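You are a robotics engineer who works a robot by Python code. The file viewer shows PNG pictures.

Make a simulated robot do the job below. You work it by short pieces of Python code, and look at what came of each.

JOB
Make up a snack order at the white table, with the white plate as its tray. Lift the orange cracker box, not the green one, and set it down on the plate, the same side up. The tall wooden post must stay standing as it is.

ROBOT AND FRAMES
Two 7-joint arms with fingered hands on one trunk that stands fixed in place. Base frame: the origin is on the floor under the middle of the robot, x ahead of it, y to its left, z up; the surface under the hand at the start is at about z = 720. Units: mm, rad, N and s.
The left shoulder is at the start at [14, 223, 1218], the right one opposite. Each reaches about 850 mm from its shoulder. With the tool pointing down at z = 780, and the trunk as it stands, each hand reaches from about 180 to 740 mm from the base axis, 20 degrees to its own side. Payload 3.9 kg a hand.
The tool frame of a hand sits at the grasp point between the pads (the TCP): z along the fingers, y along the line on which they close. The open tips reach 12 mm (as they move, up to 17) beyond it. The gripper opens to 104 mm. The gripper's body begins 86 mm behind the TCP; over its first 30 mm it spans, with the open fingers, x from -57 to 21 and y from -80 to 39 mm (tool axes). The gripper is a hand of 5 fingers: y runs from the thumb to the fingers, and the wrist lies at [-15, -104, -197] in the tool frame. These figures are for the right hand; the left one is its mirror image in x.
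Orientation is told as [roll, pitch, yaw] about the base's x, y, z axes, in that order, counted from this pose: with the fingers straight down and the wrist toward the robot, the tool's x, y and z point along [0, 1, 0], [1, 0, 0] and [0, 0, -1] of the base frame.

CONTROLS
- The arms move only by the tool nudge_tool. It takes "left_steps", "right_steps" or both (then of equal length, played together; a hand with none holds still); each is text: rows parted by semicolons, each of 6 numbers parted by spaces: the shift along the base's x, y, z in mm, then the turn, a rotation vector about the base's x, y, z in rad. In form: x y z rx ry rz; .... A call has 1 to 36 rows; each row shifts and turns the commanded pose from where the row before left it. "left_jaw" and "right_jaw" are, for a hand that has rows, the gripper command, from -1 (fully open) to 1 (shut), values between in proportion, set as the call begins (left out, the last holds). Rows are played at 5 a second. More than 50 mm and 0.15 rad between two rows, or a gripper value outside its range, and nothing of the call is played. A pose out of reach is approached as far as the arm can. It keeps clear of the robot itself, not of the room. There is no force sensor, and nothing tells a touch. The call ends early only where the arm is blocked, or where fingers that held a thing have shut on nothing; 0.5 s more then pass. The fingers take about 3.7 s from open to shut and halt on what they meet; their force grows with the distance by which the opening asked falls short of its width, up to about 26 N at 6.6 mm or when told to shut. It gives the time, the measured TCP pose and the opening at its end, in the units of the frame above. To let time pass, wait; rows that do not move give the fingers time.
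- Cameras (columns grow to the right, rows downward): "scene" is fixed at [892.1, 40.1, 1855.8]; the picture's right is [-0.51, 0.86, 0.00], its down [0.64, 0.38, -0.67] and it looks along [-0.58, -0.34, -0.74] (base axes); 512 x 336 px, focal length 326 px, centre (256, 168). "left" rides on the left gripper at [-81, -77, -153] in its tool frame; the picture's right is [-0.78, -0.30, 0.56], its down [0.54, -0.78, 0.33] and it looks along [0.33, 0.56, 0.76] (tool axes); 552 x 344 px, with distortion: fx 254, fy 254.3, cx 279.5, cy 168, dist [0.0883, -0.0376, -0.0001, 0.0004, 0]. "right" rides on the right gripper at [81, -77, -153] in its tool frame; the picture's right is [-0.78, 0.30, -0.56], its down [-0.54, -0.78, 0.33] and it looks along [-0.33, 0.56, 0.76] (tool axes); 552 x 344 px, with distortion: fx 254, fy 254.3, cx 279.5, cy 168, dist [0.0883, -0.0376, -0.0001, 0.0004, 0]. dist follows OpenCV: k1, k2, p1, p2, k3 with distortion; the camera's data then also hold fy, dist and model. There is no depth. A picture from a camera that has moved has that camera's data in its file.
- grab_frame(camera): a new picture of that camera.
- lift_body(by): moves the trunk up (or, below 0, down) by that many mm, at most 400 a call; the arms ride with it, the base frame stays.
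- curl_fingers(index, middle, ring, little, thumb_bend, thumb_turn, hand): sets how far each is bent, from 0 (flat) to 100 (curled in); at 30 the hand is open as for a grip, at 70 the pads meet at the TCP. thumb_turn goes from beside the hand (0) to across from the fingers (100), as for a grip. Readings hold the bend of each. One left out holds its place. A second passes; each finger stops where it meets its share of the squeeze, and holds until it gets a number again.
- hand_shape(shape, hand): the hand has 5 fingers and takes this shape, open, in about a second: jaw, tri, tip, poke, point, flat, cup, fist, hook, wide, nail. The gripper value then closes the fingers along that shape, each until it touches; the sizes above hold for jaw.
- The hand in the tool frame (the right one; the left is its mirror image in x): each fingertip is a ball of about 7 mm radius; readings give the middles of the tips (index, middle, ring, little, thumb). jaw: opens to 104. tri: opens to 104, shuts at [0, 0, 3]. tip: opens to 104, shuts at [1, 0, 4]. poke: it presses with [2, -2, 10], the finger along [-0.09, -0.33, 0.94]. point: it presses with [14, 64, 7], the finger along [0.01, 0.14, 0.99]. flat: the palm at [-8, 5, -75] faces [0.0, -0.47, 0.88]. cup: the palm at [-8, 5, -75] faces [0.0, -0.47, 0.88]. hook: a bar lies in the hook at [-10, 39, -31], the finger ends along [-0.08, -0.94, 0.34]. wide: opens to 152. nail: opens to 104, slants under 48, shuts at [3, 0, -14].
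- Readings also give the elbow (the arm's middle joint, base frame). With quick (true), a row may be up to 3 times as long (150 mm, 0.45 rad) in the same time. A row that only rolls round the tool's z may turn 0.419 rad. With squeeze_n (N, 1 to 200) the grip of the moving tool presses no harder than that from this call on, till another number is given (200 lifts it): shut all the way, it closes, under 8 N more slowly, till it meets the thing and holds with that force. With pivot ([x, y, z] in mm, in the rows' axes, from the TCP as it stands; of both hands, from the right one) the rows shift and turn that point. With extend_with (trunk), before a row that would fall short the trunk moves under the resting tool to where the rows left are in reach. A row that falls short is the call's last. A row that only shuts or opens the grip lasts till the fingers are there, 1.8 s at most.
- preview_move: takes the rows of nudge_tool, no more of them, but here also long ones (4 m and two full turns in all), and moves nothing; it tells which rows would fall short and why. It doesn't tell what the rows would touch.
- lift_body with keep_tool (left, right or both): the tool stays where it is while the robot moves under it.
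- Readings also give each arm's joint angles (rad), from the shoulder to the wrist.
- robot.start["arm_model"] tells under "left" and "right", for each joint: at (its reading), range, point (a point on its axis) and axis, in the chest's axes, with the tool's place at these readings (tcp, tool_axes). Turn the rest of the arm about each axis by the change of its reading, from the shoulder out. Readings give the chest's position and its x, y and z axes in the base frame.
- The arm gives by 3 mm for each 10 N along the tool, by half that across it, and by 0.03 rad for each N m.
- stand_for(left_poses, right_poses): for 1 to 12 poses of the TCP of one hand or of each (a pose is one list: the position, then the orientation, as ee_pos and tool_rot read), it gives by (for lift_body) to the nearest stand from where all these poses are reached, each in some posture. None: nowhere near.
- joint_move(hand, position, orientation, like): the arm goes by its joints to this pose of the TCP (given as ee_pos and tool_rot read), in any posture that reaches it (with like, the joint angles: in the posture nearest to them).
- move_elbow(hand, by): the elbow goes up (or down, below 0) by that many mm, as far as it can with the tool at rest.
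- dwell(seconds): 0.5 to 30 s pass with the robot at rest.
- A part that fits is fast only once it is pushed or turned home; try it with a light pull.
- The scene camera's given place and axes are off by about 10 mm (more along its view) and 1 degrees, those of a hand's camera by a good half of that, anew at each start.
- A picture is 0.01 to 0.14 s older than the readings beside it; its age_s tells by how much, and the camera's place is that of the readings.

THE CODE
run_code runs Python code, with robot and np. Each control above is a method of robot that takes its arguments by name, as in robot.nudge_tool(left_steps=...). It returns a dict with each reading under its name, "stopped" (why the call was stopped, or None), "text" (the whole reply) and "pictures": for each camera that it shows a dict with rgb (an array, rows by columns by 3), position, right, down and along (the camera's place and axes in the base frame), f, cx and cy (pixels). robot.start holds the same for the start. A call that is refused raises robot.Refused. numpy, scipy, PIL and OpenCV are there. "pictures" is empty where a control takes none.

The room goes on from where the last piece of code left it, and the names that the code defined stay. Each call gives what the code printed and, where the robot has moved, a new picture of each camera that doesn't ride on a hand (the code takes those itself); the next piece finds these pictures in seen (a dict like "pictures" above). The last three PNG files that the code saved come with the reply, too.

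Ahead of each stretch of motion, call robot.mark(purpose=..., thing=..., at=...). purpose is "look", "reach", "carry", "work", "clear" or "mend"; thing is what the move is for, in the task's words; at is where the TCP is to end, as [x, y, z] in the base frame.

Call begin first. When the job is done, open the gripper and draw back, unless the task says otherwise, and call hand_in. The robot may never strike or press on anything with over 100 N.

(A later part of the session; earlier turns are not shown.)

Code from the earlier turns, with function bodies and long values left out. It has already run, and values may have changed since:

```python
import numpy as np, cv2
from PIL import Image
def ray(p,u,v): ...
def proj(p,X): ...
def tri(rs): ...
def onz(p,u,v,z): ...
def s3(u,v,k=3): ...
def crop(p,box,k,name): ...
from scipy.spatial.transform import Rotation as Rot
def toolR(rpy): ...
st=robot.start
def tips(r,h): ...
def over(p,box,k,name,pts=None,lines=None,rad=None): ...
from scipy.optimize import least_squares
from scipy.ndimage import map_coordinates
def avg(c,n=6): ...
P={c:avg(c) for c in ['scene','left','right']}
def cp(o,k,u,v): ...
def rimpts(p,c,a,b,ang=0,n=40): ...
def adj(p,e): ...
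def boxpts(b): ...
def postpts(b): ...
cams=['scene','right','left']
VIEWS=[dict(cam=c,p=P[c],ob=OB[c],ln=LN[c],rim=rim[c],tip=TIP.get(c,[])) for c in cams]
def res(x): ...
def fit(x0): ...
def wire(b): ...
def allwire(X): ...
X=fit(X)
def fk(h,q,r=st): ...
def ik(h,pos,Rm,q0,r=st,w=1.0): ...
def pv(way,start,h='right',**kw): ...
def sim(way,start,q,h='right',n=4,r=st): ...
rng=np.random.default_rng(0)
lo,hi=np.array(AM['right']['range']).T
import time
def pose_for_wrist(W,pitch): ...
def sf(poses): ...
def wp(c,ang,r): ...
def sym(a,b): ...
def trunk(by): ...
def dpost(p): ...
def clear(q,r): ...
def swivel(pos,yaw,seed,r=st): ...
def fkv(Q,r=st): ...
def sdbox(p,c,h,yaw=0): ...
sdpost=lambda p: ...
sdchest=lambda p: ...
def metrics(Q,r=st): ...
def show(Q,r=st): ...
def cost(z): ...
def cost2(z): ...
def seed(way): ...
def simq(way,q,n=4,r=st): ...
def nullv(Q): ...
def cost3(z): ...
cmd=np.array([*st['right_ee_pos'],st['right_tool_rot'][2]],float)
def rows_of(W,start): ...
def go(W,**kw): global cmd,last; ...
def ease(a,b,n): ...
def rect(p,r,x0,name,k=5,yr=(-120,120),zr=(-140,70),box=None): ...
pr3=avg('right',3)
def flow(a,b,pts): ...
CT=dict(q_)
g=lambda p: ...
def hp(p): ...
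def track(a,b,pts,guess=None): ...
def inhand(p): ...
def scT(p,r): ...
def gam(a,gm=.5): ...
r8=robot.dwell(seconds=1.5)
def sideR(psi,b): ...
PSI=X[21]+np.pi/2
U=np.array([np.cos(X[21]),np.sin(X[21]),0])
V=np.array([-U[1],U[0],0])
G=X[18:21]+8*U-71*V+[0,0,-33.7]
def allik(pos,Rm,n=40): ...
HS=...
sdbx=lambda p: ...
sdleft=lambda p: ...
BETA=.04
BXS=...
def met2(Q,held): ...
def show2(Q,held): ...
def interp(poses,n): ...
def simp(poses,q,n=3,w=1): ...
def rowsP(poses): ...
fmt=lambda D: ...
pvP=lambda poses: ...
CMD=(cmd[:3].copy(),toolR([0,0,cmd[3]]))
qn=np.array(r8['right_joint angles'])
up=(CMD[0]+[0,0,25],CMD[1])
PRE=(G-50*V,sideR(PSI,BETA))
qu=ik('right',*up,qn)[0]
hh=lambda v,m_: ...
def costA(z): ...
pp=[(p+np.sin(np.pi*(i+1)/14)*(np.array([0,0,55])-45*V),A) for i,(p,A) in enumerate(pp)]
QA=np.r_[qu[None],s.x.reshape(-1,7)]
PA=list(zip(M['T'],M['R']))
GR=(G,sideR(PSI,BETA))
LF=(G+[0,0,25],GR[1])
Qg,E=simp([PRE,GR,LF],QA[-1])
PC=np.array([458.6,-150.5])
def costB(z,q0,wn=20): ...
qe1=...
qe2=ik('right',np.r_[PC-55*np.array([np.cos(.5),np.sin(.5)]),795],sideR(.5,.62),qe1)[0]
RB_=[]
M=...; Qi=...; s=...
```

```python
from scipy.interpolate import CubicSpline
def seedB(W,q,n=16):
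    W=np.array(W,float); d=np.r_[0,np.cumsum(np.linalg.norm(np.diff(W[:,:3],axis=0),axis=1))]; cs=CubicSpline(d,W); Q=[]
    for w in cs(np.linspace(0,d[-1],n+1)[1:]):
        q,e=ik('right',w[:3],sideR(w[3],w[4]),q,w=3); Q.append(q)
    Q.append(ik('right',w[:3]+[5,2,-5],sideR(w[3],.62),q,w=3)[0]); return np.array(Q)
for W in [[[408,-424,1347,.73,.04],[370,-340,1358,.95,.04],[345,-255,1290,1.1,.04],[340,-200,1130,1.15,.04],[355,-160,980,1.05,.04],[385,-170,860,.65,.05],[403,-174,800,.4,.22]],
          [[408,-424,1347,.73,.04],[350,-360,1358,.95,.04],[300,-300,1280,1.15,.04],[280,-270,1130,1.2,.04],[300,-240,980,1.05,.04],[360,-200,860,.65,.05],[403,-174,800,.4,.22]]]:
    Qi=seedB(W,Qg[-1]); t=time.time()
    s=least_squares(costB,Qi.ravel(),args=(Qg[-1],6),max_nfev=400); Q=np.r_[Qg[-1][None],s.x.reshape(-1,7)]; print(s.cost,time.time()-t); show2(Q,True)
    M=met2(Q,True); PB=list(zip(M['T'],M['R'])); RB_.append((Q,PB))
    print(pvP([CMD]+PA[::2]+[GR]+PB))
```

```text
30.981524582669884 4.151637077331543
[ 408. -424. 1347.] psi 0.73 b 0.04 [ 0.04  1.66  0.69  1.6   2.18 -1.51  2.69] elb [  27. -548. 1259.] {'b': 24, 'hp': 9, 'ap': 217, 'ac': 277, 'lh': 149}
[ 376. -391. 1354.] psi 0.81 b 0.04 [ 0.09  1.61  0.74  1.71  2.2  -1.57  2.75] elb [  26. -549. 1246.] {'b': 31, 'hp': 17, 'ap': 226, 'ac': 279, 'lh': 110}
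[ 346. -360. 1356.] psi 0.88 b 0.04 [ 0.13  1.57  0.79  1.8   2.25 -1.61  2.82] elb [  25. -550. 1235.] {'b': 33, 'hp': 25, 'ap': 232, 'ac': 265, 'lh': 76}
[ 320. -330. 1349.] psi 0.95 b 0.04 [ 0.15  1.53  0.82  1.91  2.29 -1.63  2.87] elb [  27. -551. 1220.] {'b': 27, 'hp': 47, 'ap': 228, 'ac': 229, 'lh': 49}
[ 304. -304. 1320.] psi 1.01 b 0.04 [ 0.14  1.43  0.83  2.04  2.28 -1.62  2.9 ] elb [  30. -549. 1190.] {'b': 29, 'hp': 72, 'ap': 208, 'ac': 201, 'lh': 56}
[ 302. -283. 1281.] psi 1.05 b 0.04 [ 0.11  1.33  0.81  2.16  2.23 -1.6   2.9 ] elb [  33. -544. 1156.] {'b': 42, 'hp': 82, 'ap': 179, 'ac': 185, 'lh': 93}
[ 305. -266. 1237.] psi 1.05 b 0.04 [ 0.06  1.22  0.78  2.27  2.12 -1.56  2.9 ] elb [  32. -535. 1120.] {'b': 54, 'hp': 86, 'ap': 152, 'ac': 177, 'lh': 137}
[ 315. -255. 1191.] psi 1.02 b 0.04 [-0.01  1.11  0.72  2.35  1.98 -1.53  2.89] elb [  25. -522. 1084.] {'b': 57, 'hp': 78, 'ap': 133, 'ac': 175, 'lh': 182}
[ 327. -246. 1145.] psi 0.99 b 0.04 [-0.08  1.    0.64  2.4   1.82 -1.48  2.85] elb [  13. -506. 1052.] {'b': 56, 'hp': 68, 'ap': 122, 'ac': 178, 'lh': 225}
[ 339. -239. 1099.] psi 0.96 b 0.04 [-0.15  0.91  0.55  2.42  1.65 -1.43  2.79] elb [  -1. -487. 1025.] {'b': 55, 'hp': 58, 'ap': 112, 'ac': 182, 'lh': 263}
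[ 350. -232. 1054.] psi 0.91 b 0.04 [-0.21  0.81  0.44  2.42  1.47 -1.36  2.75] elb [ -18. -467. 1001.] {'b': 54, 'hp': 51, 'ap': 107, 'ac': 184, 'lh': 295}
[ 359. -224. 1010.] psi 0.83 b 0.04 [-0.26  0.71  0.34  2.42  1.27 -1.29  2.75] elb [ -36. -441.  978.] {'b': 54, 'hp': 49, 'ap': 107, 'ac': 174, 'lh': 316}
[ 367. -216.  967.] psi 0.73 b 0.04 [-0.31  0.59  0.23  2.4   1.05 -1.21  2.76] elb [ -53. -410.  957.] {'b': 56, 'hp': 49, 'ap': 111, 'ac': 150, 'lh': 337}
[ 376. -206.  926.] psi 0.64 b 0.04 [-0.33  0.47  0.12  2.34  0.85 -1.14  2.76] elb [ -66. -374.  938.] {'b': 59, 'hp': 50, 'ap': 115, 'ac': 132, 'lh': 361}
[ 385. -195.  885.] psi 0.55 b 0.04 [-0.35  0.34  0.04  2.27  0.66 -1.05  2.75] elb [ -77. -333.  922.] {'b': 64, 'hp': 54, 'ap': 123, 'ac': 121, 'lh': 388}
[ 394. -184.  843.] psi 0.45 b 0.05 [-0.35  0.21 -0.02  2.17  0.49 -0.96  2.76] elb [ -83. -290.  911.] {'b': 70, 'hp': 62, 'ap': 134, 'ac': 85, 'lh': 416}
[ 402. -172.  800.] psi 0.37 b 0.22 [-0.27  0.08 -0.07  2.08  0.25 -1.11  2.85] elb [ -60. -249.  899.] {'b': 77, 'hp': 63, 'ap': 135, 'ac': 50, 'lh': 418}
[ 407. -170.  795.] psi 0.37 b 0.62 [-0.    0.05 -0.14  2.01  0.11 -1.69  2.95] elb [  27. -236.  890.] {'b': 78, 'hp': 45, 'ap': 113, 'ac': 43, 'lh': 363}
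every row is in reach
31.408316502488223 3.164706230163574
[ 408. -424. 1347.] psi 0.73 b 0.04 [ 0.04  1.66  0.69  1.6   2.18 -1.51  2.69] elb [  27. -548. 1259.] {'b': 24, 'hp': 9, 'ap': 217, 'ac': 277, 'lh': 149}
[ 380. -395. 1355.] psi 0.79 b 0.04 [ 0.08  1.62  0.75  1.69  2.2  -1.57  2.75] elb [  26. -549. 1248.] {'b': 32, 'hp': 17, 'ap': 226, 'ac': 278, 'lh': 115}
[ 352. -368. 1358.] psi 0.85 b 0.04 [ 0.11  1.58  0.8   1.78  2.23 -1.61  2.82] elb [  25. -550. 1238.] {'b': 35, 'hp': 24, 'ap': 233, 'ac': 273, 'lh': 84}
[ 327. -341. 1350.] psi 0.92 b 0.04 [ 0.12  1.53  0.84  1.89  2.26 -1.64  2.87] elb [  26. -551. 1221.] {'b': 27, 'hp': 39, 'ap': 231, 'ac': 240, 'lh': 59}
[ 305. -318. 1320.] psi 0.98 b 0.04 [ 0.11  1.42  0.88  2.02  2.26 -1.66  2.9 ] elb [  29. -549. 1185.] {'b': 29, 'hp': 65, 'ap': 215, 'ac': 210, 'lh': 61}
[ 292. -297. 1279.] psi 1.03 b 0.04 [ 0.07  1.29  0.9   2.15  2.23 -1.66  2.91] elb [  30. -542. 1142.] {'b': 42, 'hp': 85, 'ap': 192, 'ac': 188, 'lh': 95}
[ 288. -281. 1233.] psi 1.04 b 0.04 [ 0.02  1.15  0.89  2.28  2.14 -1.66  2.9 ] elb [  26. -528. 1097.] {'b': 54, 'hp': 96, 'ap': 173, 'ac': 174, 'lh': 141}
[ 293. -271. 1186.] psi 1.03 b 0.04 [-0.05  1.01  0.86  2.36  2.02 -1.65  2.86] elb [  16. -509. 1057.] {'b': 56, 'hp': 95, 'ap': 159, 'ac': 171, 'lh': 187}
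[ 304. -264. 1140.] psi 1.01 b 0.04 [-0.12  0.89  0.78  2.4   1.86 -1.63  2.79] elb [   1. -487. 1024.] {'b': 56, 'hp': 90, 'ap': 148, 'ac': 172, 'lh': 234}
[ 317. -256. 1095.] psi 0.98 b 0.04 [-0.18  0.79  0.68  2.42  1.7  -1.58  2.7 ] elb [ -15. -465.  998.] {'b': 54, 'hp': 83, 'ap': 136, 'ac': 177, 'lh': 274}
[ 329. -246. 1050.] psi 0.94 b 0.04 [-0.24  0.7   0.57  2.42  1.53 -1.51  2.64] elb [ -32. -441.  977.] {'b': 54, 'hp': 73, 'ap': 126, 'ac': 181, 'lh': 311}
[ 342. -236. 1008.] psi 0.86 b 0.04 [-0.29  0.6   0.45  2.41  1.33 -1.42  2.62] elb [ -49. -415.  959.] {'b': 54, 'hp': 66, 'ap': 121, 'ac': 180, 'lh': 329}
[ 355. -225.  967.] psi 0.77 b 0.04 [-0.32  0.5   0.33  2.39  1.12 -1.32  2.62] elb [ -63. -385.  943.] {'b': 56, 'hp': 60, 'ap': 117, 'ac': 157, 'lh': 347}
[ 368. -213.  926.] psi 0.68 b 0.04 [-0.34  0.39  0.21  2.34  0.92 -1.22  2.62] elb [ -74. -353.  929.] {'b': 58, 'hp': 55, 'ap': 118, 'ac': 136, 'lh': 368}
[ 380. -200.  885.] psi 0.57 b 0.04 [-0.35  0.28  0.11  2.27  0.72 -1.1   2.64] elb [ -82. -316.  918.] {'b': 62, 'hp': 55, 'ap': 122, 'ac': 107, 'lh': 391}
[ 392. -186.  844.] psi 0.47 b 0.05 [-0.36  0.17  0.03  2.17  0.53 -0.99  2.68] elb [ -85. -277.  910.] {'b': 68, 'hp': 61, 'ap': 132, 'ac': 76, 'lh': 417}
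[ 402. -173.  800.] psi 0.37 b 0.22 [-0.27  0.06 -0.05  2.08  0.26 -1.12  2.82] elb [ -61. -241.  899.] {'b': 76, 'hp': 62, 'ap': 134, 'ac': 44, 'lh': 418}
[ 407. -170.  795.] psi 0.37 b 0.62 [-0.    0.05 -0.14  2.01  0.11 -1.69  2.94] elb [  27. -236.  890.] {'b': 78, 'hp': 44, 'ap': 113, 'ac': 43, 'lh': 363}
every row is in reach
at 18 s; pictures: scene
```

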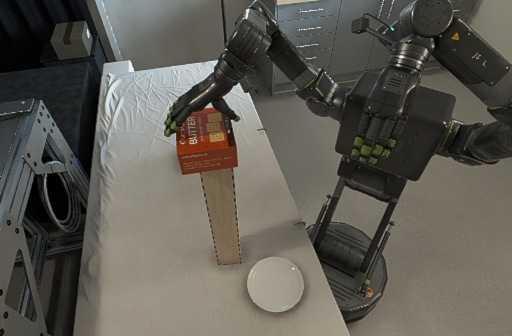

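```python
def resample(poses,maxd=40,maxr=.13,nmin=2,ends=(True,True)):
    T=np.array([p for p,_ in poses]); R0_=poses[0][1]; W=np.array([Rot.from_matrix(A@R0_.T).as_rotvec() for _,A in poses]); D=rowsP(poses)
    c=np.r_[0,np.cumsum(np.maximum(np.linalg.norm(D[:,:3],axis=1)/maxd,np.linalg.norm(D[:,3:],axis=1)/maxr))]
    from scipy.interpolate import PchipInterpolator as PI
    f=PI(c,np.c_[T,W]); n=nmin
    while True:
        w=np.ones(n)
        if ends[0]: w=np.minimum(w,.3+.35*np.arange(n))
        if ends[1]: w=np.minimum(w,(.3+.35*np.arange(n))[::-1])
        if w.sum()>=c[-1]: break
        n+=1
    S=np.cumsum(w)/w.sum()*c[-1]
    return [(x[:3],Rot.from_rotvec(x[3:]).as_matrix()@R0_) for x in f(S)]
def goP(poses,**kw):
    global CMD,last
    last=robot.nudge_tool(right_steps=fmt(rowsP([CMD]+poses)),**kw); CMD=poses[-1]
    print('\n'.join(l for l in last['text'].split('\n') if not l.startswith('left_'))); print('stopped',last['stopped'])
    print('err',np.array(last['right_ee_pos'])-CMD[0],Rot.from_matrix(toolR(last['right_tool_rot'])@CMD[1].T).as_rotvec().round(3).tolist()); return last
up2=(CMD[0]+[0,0,30],CMD[1])
PA2=resample([up2]+PA[1:-1]+[PRE],maxd=35,maxr=.14)
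for op in (-15,0,25):
    H=HS.copy(); H[:4,1]+=op; H[4,1]-=op; H[5,1]-=op*.6; H[6:10,1]+=op*.5
    if op>20: H[:10,2]-=14
    print(op,[int((sdbx(p+H[:,:3]@A.T)-H[:,3]).min()) for p,A in PA2])
t=pvP([CMD,up2]+PA2); print(len(PA2),t)
if t.startswith('every'):
    robot.mark(purpose='reach',thing='orange cracker box',at=G.round().tolist())
    goP([(CMD[0]+[0,0,12],CMD[1]),up2])
    goP(PA2,right_jaw=-0.4)
    r9=last; ps9=avg('scene',3); pr9=avg('right',3)
    over(adj(ps9,X[:6]),(130,20,300,220),6,'b.png',lines=allwire(X)[:24],pts=tips(last,'right'),rad=7)
    over(adj(pr9,X[6:12]),(0,0,552,344),3,'c.png',pts=tips(last,'right'),rad=7,lines=allwire(X)[:24])
```

```text
-15 [20, 28, 34, 36, 34, 32, 31, 30, 27, 26, 29, 32, 34, 35, 33, 32, 32, 33]
0 [19, 27, 33, 33, 31, 28, 28, 27, 28, 31, 35, 37, 38, 39, 38, 39, 39, 39]
25 [34, 41, 44, 42, 38, 38, 38, 41, 45, 51, 55, 58, 58, 59, 61, 64, 65, 65]
18 every row is in reach
time_s: 18.9
right_ee_pos: [457.7, -356.1, 1383.2]
right_tool_rot: [0.001, 0.005, -0.833]
right_width: 149.8
right_shape: fingers
right_bend: [5.0, 10.0, 7.0, 2.0, 8.0, 100.0]
right_fingertips: [[9.9, 90.1, -17.1], [-11.0, 91.9, -7.2], [-31.4, 89.1, -16.1], [-52.5, 74.8, -35.2], [-22.2, -72.1, -8.3]]
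right_joint angles: [-0.337, 2.508, 0.803, 1.349, 1.785, -1.684, 1.173]
right_elbow: [117.9, -405.8, 1470.0]
right joints allow a turn about the tool's z of: [0.349, -2.094]
trunk travel left (down, up): [-332.0, 59.0]
chest position: [-26.9, -1.3, 1218.8]
chest axes: [[0.9999, 0.0, -0.0142], [0.0, 1.0, 0.0012], [0.0142, -0.0012, 0.9999]]
stopped None
err [0.75 0.35 0.36] [0.004, 0.003, 0.005]
time_s: 23.5
right_ee_pos: [372.0, -455.9, 1322.5]
right_tool_rot: [0.029, 1.529, -2.383]
right_width: 107.9
right_shape: wide
right_bend: [31.0, 29.0, 29.0, 28.0, 36.0, 97.0]
right_fingertips: [[6.1, 60.6, 2.6], [-11.5, 60.5, 3.5], [-27.7, 60.8, -0.1], [-42.8, 58.8, -20.7], [0.2, -60.1, 0.7]]
right_joint angles: [0.154, 1.464, 0.764, 1.648, 2.039, -1.716, 2.714]
right_elbow: [27.5, -550.9, 1201.9]
right joints allow a turn about the tool's z of: [0.698, -5.585]
trunk travel left (down, up): [-332.0, 59.0]
chest position: [-26.2, -3.9, 1218.5]
chest axes: [[0.9999, 0.0, -0.0135], [0.0, 1.0, 0.0024], [0.0135, -0.0024, 0.9999]]
stopped None
err [0.89 1.13 0.56] [-0.002, 0.001, -0.004]
at 24 s; pictures: scene, b.png, c.png
```

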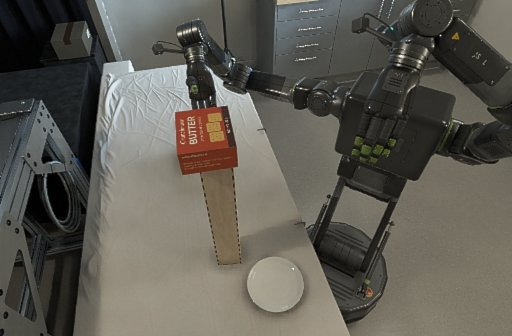

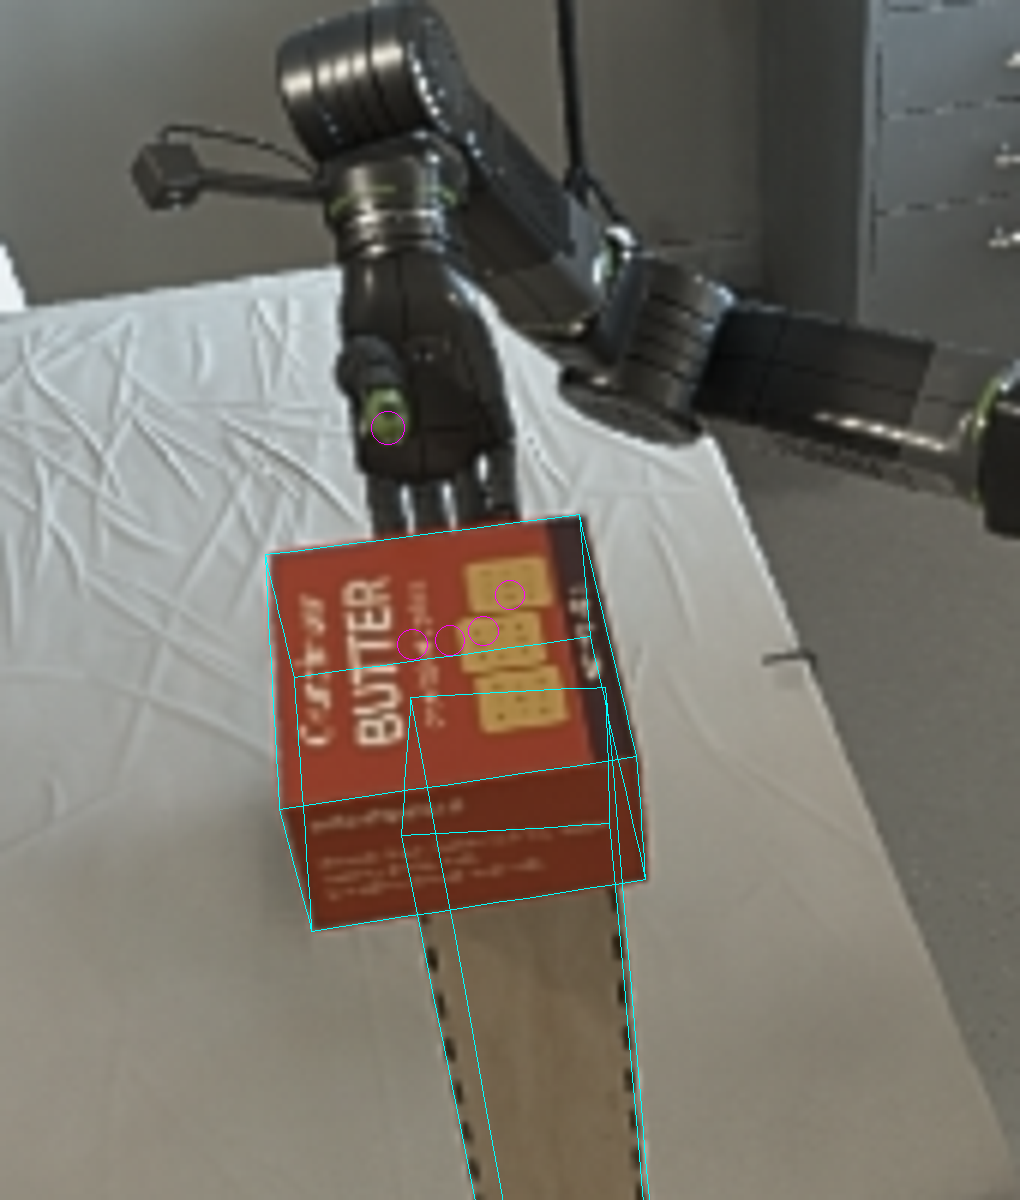

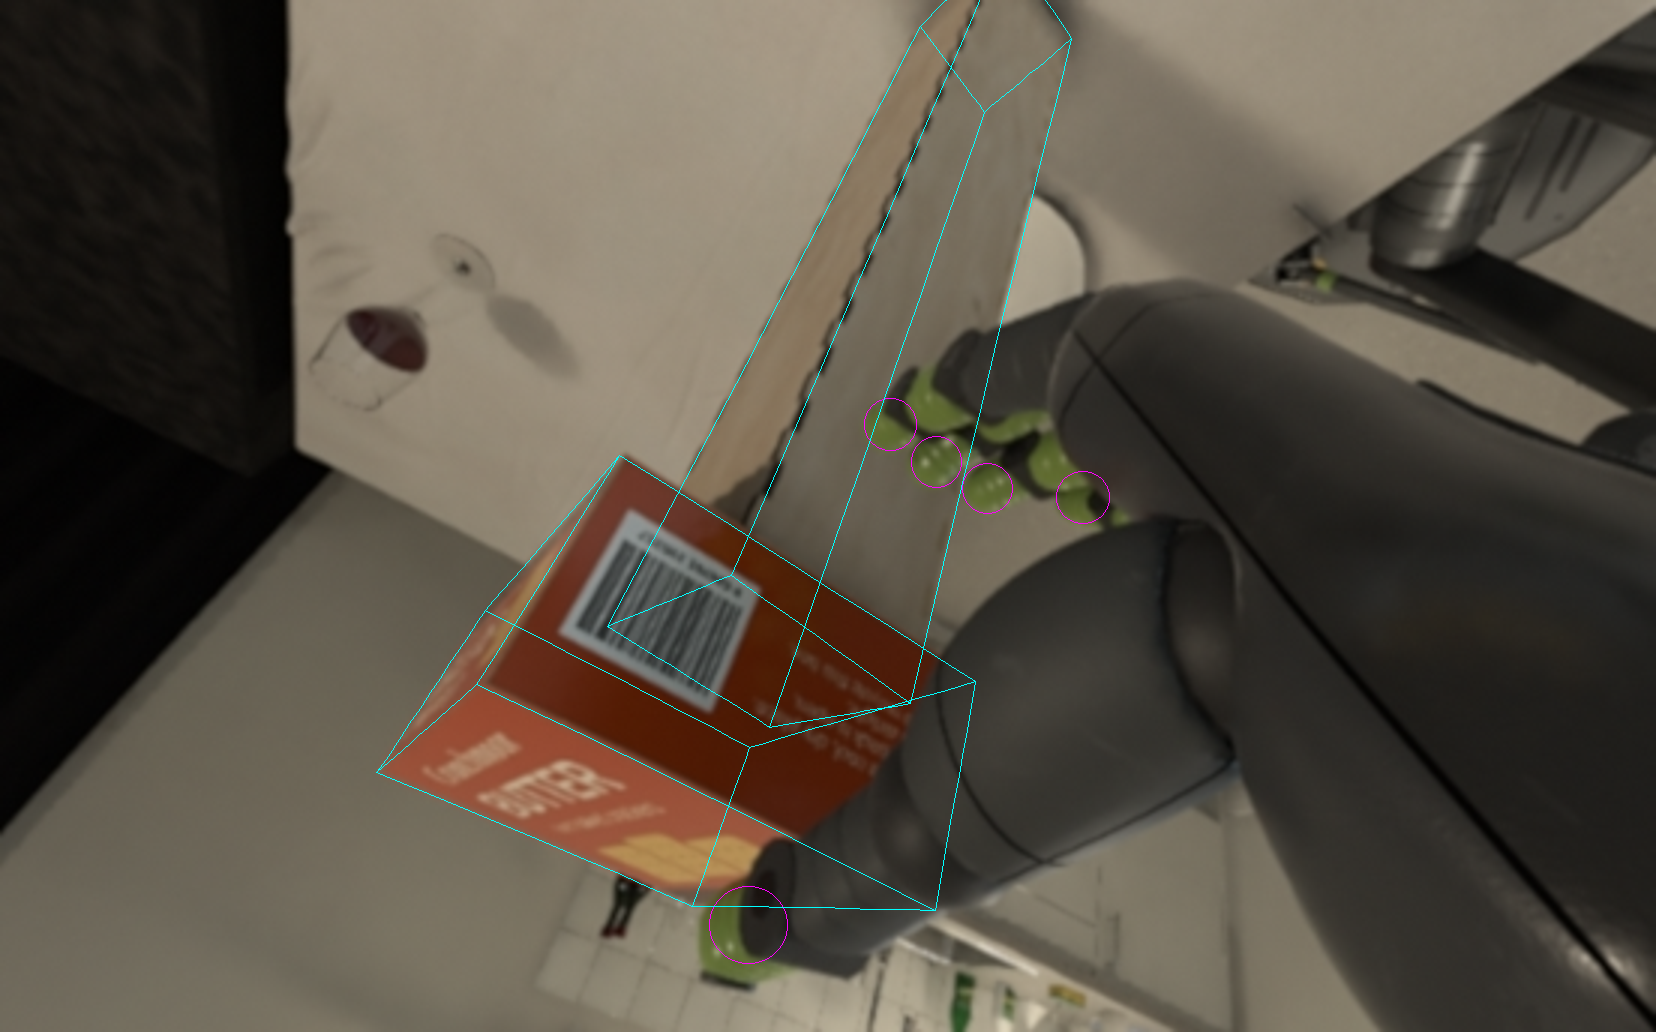

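```python
def camW(r):
    R_=toolR(r['right_tool_rot']); c=dict(CT); c['position']=np.array(r['right_ee_pos'])+R_@CT['position']
    for k in ['right','down','along']: c[k]=R_@CT[k]
    return c
print(camW(r9)['position'],adj(pr9,X[6:12])['position'])
def cropg(p,box,k,name,lo_=0,hi_=200):
    a=np.clip((p['rgb'][box[1]:box[3],box[0]:box[2]].astype(float)-lo_)/(hi_-lo_),0,1); im=Image.fromarray((a*255).astype(np.uint8)); im.resize((im.width*k,im.height*k),Image.BICUBIC).save(name)
cropg(pr9,(115,130,335,310),6,'a.png',0,170)
cropg(pr9,(250,0,380,130),8,'b.png',40,170)
cropg(pr3,(0,240,290,344),5,'c.png',40,180)
```

```text
[ 319.35 -601.01 1402.17] [ 320.25 -600.67 1403.14]
at 24 s; pictures: a.png, b.png, c.png
```

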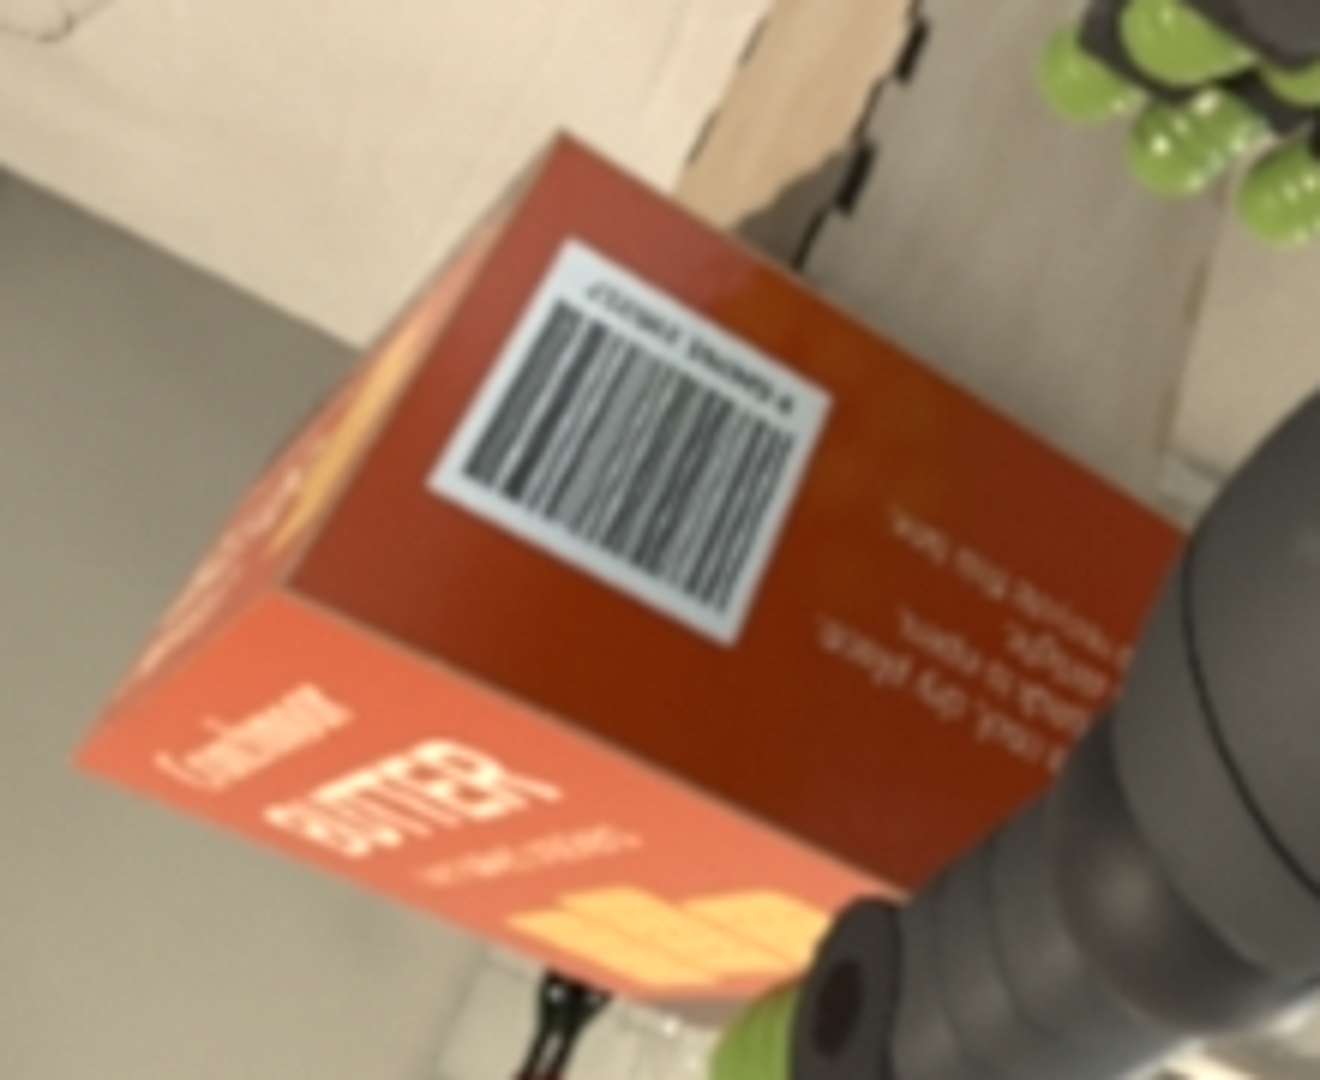

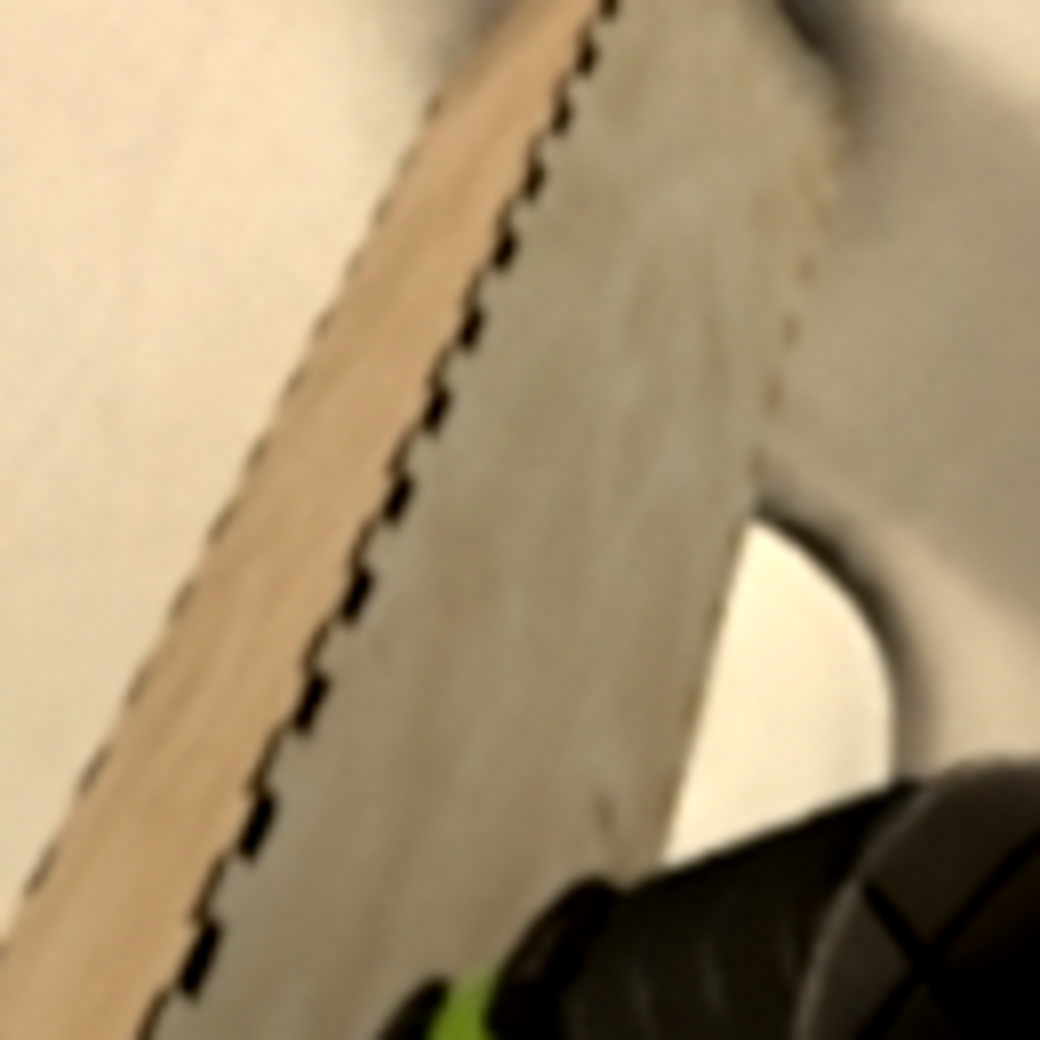

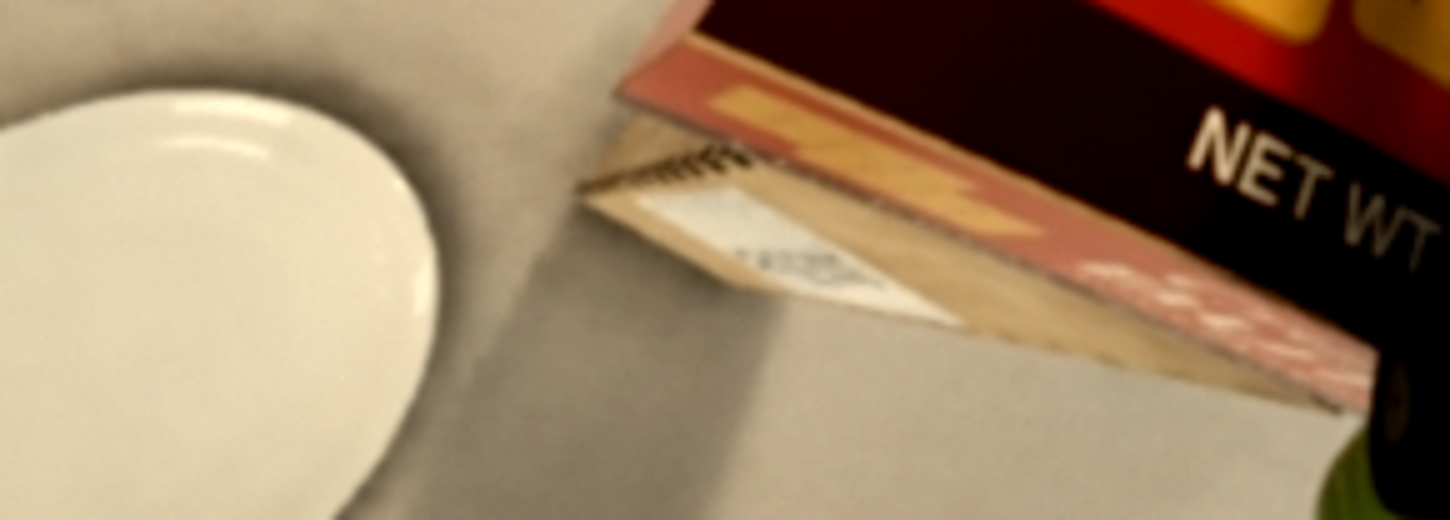

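```python
def rimauto(p,q,keep,n=60,w=4,thr=1.2):
    gi=p['rgb'].astype(float).mean(2); out=[]
    for t in np.linspace(0,2*np.pi,n,endpoint=False):
        e=lambda t,r=X[34]:X[31:34]+r*np.array([np.cos(t),np.sin(t),0])
        c=e(t)-q['position']
        if c@q['along']<.55*np.linalg.norm(c): continue
        a,b,o=proj(q,[e(t),e(t+.02),e(t,X[34]+3)]); d=np.array([(b-a)[1],-(b-a)[0]]); d/=np.linalg.norm(d); d*=np.sign(d@(o-a))
        xy=a+np.arange(-w,w,.1)[:,None]*d
        if xy.min()<1 or xy[:,0].max()>gi.shape[1]-2 or xy[:,1].max()>gi.shape[0]-2 or not keep(*a): continue
        gr=np.gradient(map_coordinates(gi,[xy[:,1],xy[:,0]],order=3))
        if gr.min()<-thr: out.append(xy[np.argmin(gr)])
    return np.array(out)
A_=lambda u,v:cp((115,130),6,u,v); B_=lambda u,v:cp((250,0),8,u,v); C_=lambda u,v:cp((0,240),5,u,v)
VIEWS=VIEWS[:3]+[dict(cam='right',p=pr9,ob={'A2':A_(560,124),'A':A_(281,588),'D':A_(72,765),'P4':B_(853,108),'P2':B_(445,76)},
  ln=[('P2',A_(673,192)),('P2',B_(18,905)),('P3',A_(796,262)),('P3',A_(860,142)),('P3',B_(200,922)),('P3',B_(502,232)),('P4',A_(1160,495)),('P4',A_(1205,290)),('P4',B_(665,855)),('P4',B_(748,530))],rim=rimauto(pr9,adj(pr9,X[6:12]),lambda u,v:u>348 and v<94)),
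 dict(cam='right',p=pr3,ob={'P1':C_(576,195),'P4':C_(733,285),'C2':C_(613,95),'C':C_(690,36),'D':np.array(s3(750,218))},ln=[('P4',C_(1335,413)),('P1',C_(745,157))],rim=rimauto(pr3,adj(pr3,X[6:12]),lambda u,v:True))]
def res(x):
    E=dict(zip(cams,x[:18].reshape(3,6))); pts=boxpts(x[18:25]); pts.update(postpts(x[25:31])); pl=x[31:35]; r=[]
    for c in cams:
        s=np.array([6,6,14,.01,.01,.01])*(1 if c=='scene' else .8); r+=list(E[c]/s)
    for i,V_ in enumerate(VIEWS):
        e=x[35+6*i:41+6*i]; r+=list(e/np.array([1,1,1,.003,.003,.003]))
        q=adj(V_['p'],E[V_['cam']]+e)
        for k,uv in V_['ob'].items(): r+=list((proj(q,pts[k])[0]-uv)/(.5 if k[0]!='P' else .7))
        for k,uv in V_.get('ln',[]):
            o,d=ray(q,*uv); n=np.cross(d,[0,0,1]); n/=np.linalg.norm(n); r.append((pts[k]-o)@n/1.2)
        for X_,uv in V_.get('tip',[]): r+=list((proj(q,X_)[0]-uv)/1.5)
        for uv in V_.get('rim',[]):
            w=onz(q,*uv,pl[2]); r.append((np.linalg.norm(w[:2]-pl[:2])-pl[3])/(np.linalg.norm(w-q['position'])/400))
    r.append((x[27]-720)/8)
    return np.array(r)
X=fit(np.r_[X[:35],np.zeros(6*len(VIEWS))])
PSI=X[21]+np.pi/2; U=np.array([np.cos(X[21]),np.sin(X[21]),0]); V=np.array([-U[1],U[0],0])
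for k,p in postpts(X[25:31]).items(): print(k,(p-X[18:21])@U,(p-X[18:21])@V)
print('tcp in box frame',(np.array(r9['right_ee_pos'])-X[18:21])@np.c_[U,V,[0,0,1]],(CMD[0]-X[18:21])@np.c_[U,V,[0,0,1]])
```

```text
24.136212878048113 297 4.208312404984438
[[-6.002 -0.551 -8.659  0.     0.001  0.009]
 [-1.725  6.621 14.189  0.003  0.001  0.003]
 [ 1.424 -9.162 15.883 -0.004 -0.009  0.003]]
box [ 455.833 -369.705 1355.656   -0.839  131.794  152.119   67.842] [0.936 0.65  0.933 0.003 0.7   0.721 0.73 ]
post [ 441.179 -357.33   720.546   -0.955   86.211   84.206] [1.264 1.    4.393 0.008 0.811 1.167]
plate [ 460.366 -148.454  739.487   99.884] [1.6   1.557 4.179 0.506]
P1 -56.93203168745415 44.1769532276271
P2 28.69790029579808 34.18372707371266
P3 18.937054006268447 -49.454988892301486
P4 -66.69287797698378 -39.46176273838705
tcp in box frame [   8.144 -119.963  -33.156] [   8.389 -121.38   -33.715]
at 24 s; pictures: none, as the robot has not moved
```

```python
G=X[18:21]+8*U-69.7*V+[0,0,-33.4]; GR=(G,sideR(PSI,BETA))
goP(resample([CMD,GR],maxd=14),right_jaw=-0.2)
pr10=avg('right',2)
print('tips in box frame\n',(tips(last,'right')-X[18:21])@np.c_[U,V,[0,0,1]])
over(adj(pr10,X[6:12]),(0,0,552,344),2,'a.png',pts=tips(last,'right'),rad=7,lines=allwire(X)[:24])
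goP([GR],right_jaw=1,squeeze_n=20)
r11=last; ps11=avg('scene',3); pr11=avg('right',3)
print('tips in box frame\n',(tips(last,'right')-X[18:21])@np.c_[U,V,[0,0,1]])
over(adj(ps11,X[:6]),(130,20,300,220),6,'b.png',lines=allwire(X)[:24],pts=tips(last,'right'),rad=7)
over(camW(r11)|{'rgb':pr11['rgb']},(0,0,552,344),3,'c.png',pts=tips(last,'right'),rad=7,lines=allwire(X)[:24])
```

```text
time_s: 25.2
right_ee_pos: [411.2, -422.5, 1322.7]
right_tool_rot: [0.017, 1.528, -2.396]
right_width: 91.3
right_shape: wide
right_bend: [35.0, 35.0, 35.0, 35.0, 35.0, 98.0]
right_fingertips: [[6.9, 52.2, 4.0], [-11.0, 53.0, 3.6], [-28.5, 53.1, -0.5], [-43.3, 53.6, -17.3], [-0.6, -53.4, 3.5]]
right_joint angles: [0.087, 1.588, 0.641, 1.672, 2.119, -1.494, 2.709]
right_elbow: [26.4, -551.4, 1240.0]
right joints allow a turn about the tool's z of: [0.873, -5.585]
trunk travel left (down, up): [-332.0, 59.0]
chest position: [-26.1, -3.8, 1218.5]
chest axes: [[0.9999, 0.0, -0.0136], [0.0, 1.0, 0.0023], [0.0136, -0.0023, 0.9999]]
stopped None
err [ 1.892 -0.283  0.444] [-0.002, 0.002, -0.003]
tips in box frame
 [[ 16.417 -66.738 -85.275]
 [ -1.483 -67.12  -86.07 ]
 [-18.995 -71.17  -86.007]
 [-33.844 -87.933 -85.799]
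 [  8.852 -62.698  20.245]]
time_s: 27.2
right_ee_pos: [411.2, -422.4, 1322.7]
right_tool_rot: [0.058, 1.528, -2.354]
right_width: 61.3
right_shape: wide
right_bend: [47.0, 47.0, 47.0, 52.0, 46.0, 99.0]
right_fingertips: [[6.1, 37.0, 4.6], [-11.2, 37.1, 4.1], [-27.5, 36.7, -0.3], [-43.1, 32.9, -11.8], [1.2, -40.2, 3.2]]
right_joint angles: [0.087, 1.588, 0.642, 1.674, 2.119, -1.494, 2.707]
right_elbow: [26.4, -551.4, 1240.0]
right joints allow a turn about the tool's z of: [0.873, -5.585]
trunk travel left (down, up): [-332.0, 59.0]
chest position: [-26.0, -3.8, 1218.5]
chest axes: [[0.9999, 0.0, -0.0137], [0.0, 1.0, 0.0023], [0.0137, -0.0023, 0.9999]]
stopped None
err [ 1.892 -0.183  0.444] [-0.004, 0.0, -0.002]
tips in box frame
 [[ 15.598 -65.41  -70.104]
 [ -1.703 -65.882 -70.225]
 [-18.013 -70.231 -69.678]
 [-33.644 -81.529 -65.429]
 [ 10.51  -63.502   7.073]]
at 27 s; pictures: scene, a.png, b.png, c.png
```

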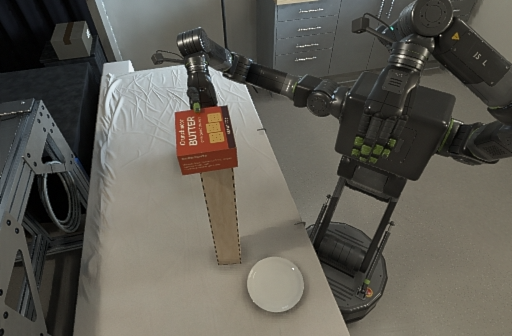

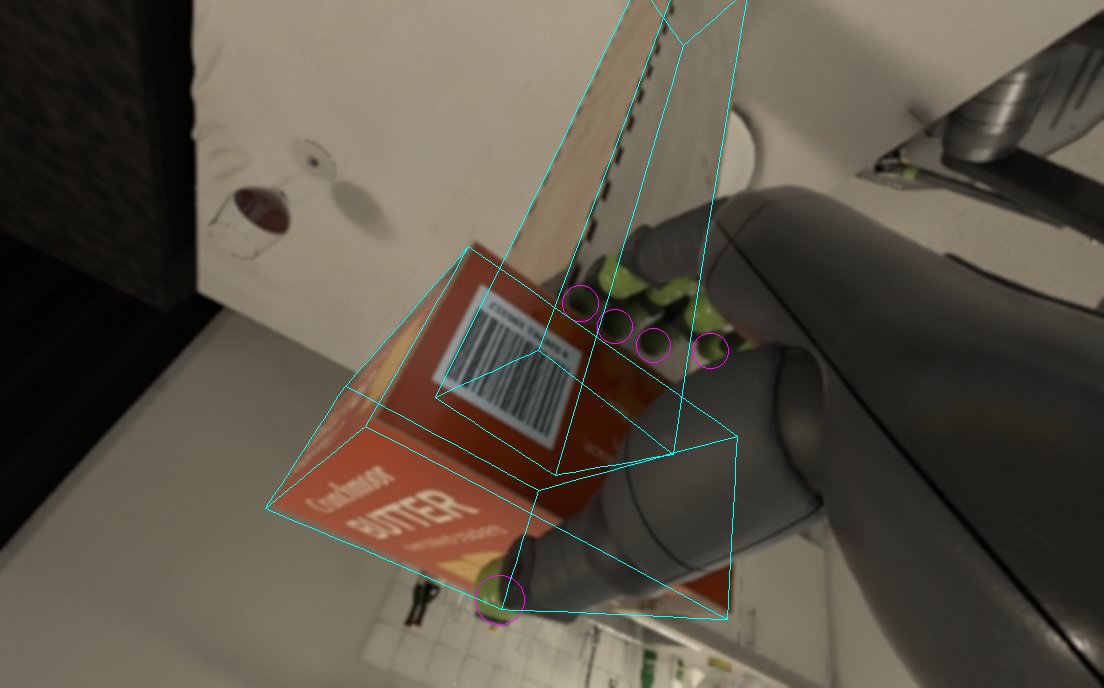

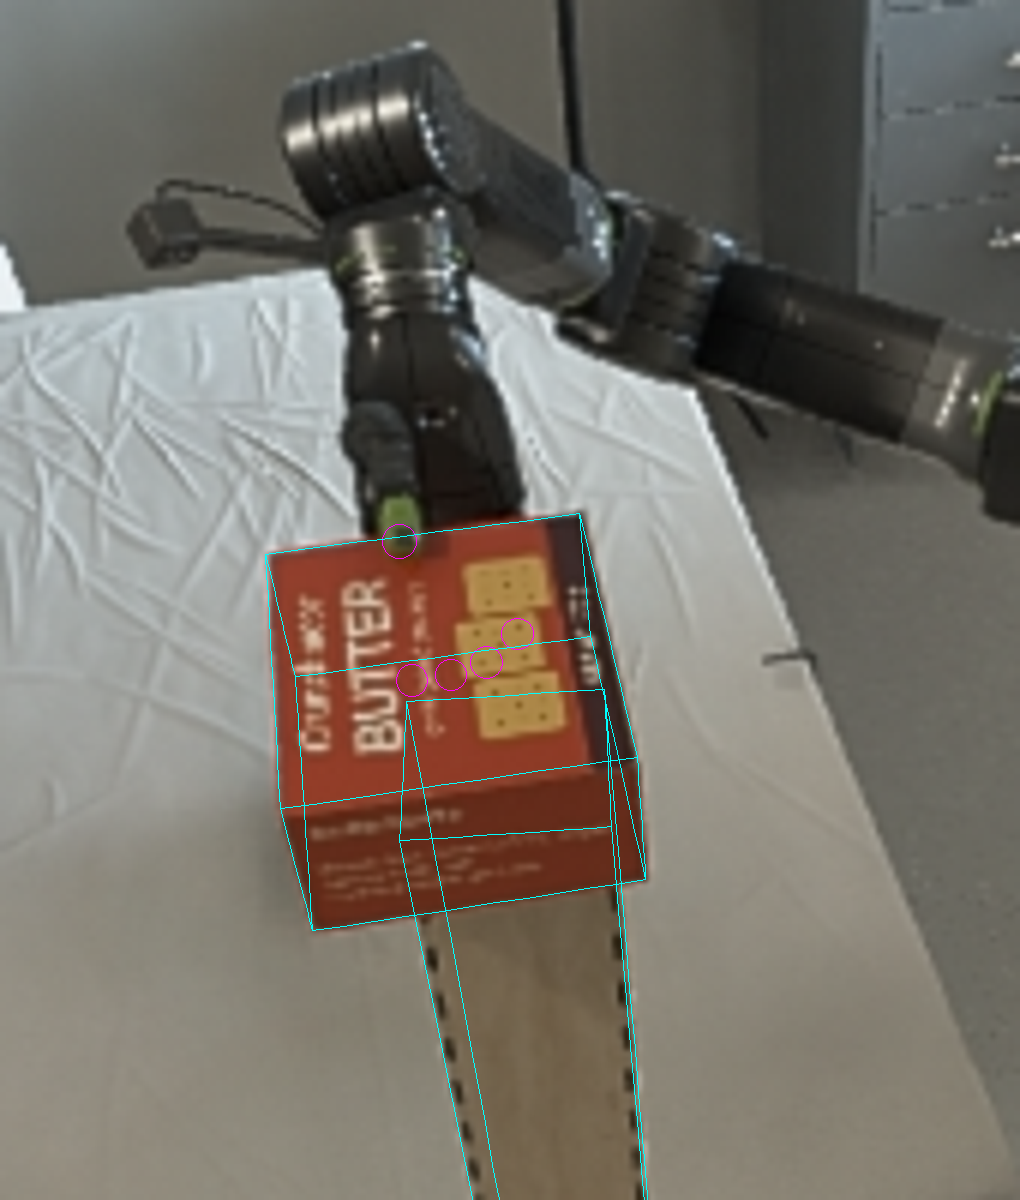

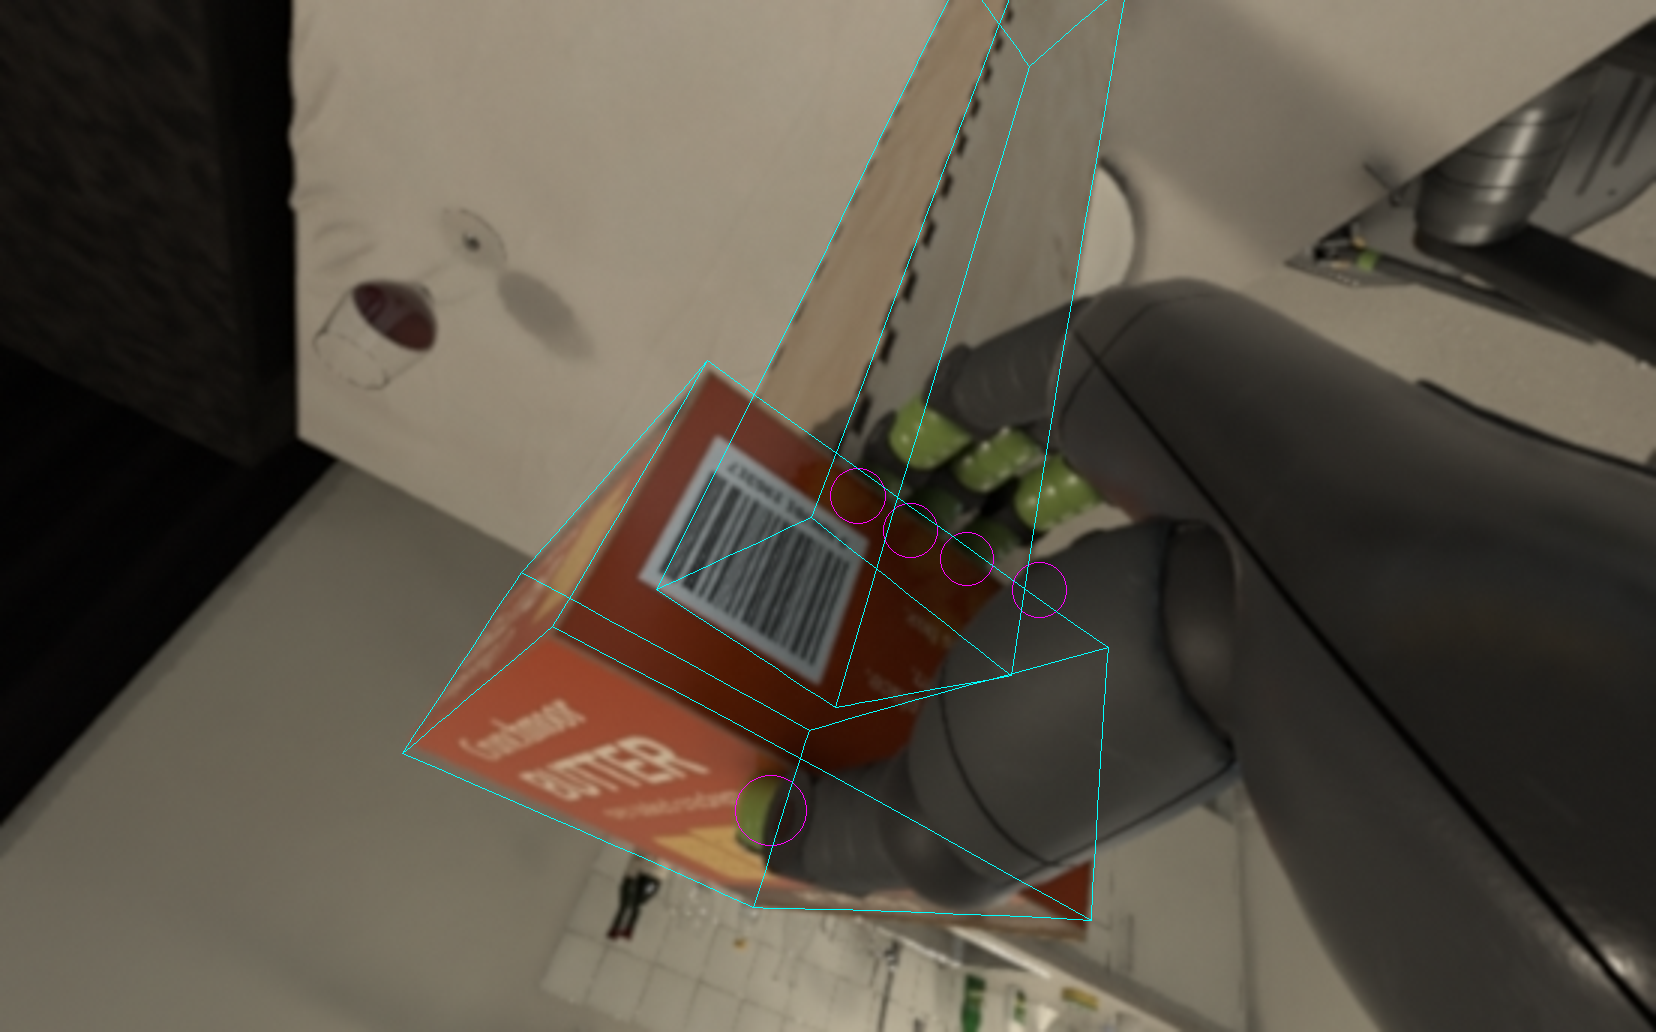

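```python
q_=adj(P['right'],X[6:12]); R_=toolR(st['right_tool_rot']); CT=dict(q_); CT['position']=(q_['position']-st['right_ee_pos'])@R_
for k in ['right','down','along']: CT[k]=q_[k]@R_
RBX=sideR(PSI,0); CBX=X[18:21]-[0,0,X[24]/2]   # box frame: x=U, y=down, z=V
hw,hl,ht=X[22]/2,X[23]/2,X[24]/2
c9=adj(pr9,X[6:12]+X[35+18:41+18])
S1=np.array([[x,y,-hl] for x in np.arange(8,62,1.) for y in np.arange(-27,29,1.)]); S2=np.array([[x,-ht,z] for x in np.arange(8,58,1.) for z in np.arange(-55,65,2.5)])
def samp(p,uv,s): return map_coordinates(cv2.GaussianBlur(p['rgb'][:,:,1].astype(np.float32),(0,0),s),[uv[:,1],uv[:,0]],order=1,mode='nearest')
nz=lambda a:(a-a.mean())/a.std()
def inhand2(p,x0):
    x=np.array(x0,float)
    for s_ in (3,1.5,.8):
        ref=[nz(samp(pr9,proj(c9,CBX+S@RBX.T),s_)) for S in (S1,S2)]
        img=cv2.GaussianBlur(p['rgb'][:,:,1].astype(np.float64),(0,0),s_)
        def f(x):
            o=[]
            for S,r_ in zip((S1,S2),ref):
                uv=proj(CT,Rot.from_rotvec(x[3:]).apply(S)+x[:3]); o.append(nz(map_coordinates(img,[uv[:,1],uv[:,0]],order=1,mode='nearest'))-r_)
            return np.concatenate(o)
        s=least_squares(f,x,x_scale=[1,1,1,.01,.01,.01],loss='soft_l1',f_scale=.3); x=s.x
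    E=Rot.from_rotvec(x[3:]).apply([[8,-ht,-hl],[0,ht,-hl]])+x[:3]
    print('centre',x[:3].round(1),'rot',x[3:].round(3),'rms',np.sqrt(np.mean(s.fun**2)).round(2),'top edge',E[0].round(1),'bottom edge',E[1].round(1)); return x
def wireT(x):
    C={(a,b,c):Rot.from_rotvec(x[3:]).apply([a*hw,b*ht,c*hl])+x[:3] for a in(-1,1) for b in(-1,1) for c in(-1,1)}
    return [(C[k],C[j]) for k in C for j in C if k<j and sum(u!=v for u,v in zip(k,j))==1]
x10=inhand2(pr10,[-9,-2,68,.04,0,0]); x11=inhand2(pr11,x10)
robot.mark(purpose='carry',thing='orange cracker box',at=[402,-171,800])
goP([(G+[0,0,z],GR[1]) for z in (1,4,9,14)])
r12=last; pr12=avg('right',2); x12=inhand2(pr12,x11); ps12=avg('scene',2)
over(CT|{'rgb':pr12['rgb']},(0,0,552,344),3,'c.png',pts=np.array(last['right_fingertips']),rad=7,lines=wireT(x12))
over(adj(ps12,X[:6]),(130,20,300,220),6,'b.png',lines=allwire(X)[:24])
```

```text
centre [-10.   -1.9  67.7] rot [ 0.045 -0.001 -0.004] rms 0.2 top edge [ -2.  -32.4  -9.8] bottom edge [-9.8 35.4 -6.7]
centre [-10.2  -1.3  70.6] rot [0.014 0.    0.012] rms 0.2 top edge [ -1.8 -34.   -5.9] bottom edge [-10.7  33.7  -5. ]
time_s: 28.4
right_ee_pos: [412.0, -421.5, 1335.7]
right_tool_rot: [0.024, 1.523, -2.387]
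right_width: 60.8
right_shape: wide
right_bend: [47.0, 47.0, 48.0, 52.0, 46.0, 99.0]
right_fingertips: [[6.1, 37.0, 4.6], [-11.2, 37.1, 4.1], [-27.5, 36.7, -0.3], [-43.1, 32.9, -11.8], [1.2, -40.2, 3.2]]
right_joint angles: [0.082, 1.641, 0.637, 1.641, 2.159, -1.489, 2.702]
right_elbow: [28.9, -550.1, 1253.4]
right joints allow a turn about the tool's z of: [0.873, -5.585]
trunk travel left (down, up): [-332.0, 59.0]
chest position: [-25.9, -3.9, 1218.5]
chest axes: [[0.9999, 0.0, -0.0137], [0.0, 1.0, 0.0023], [0.0137, -0.0023, 0.9999]]
stopped None
err [ 2.692  0.717 -0.556] [-0.006, 0.005, -0.001]
centre [-8.9 -0.9 70.8] rot [0.004 0.02  0.026] rms 0.19 top edge [ -1.5 -34.3  -5.6] bottom edge [-11.3  33.3  -5.2]
at 28 s; pictures: scene, c.png, b.png
```

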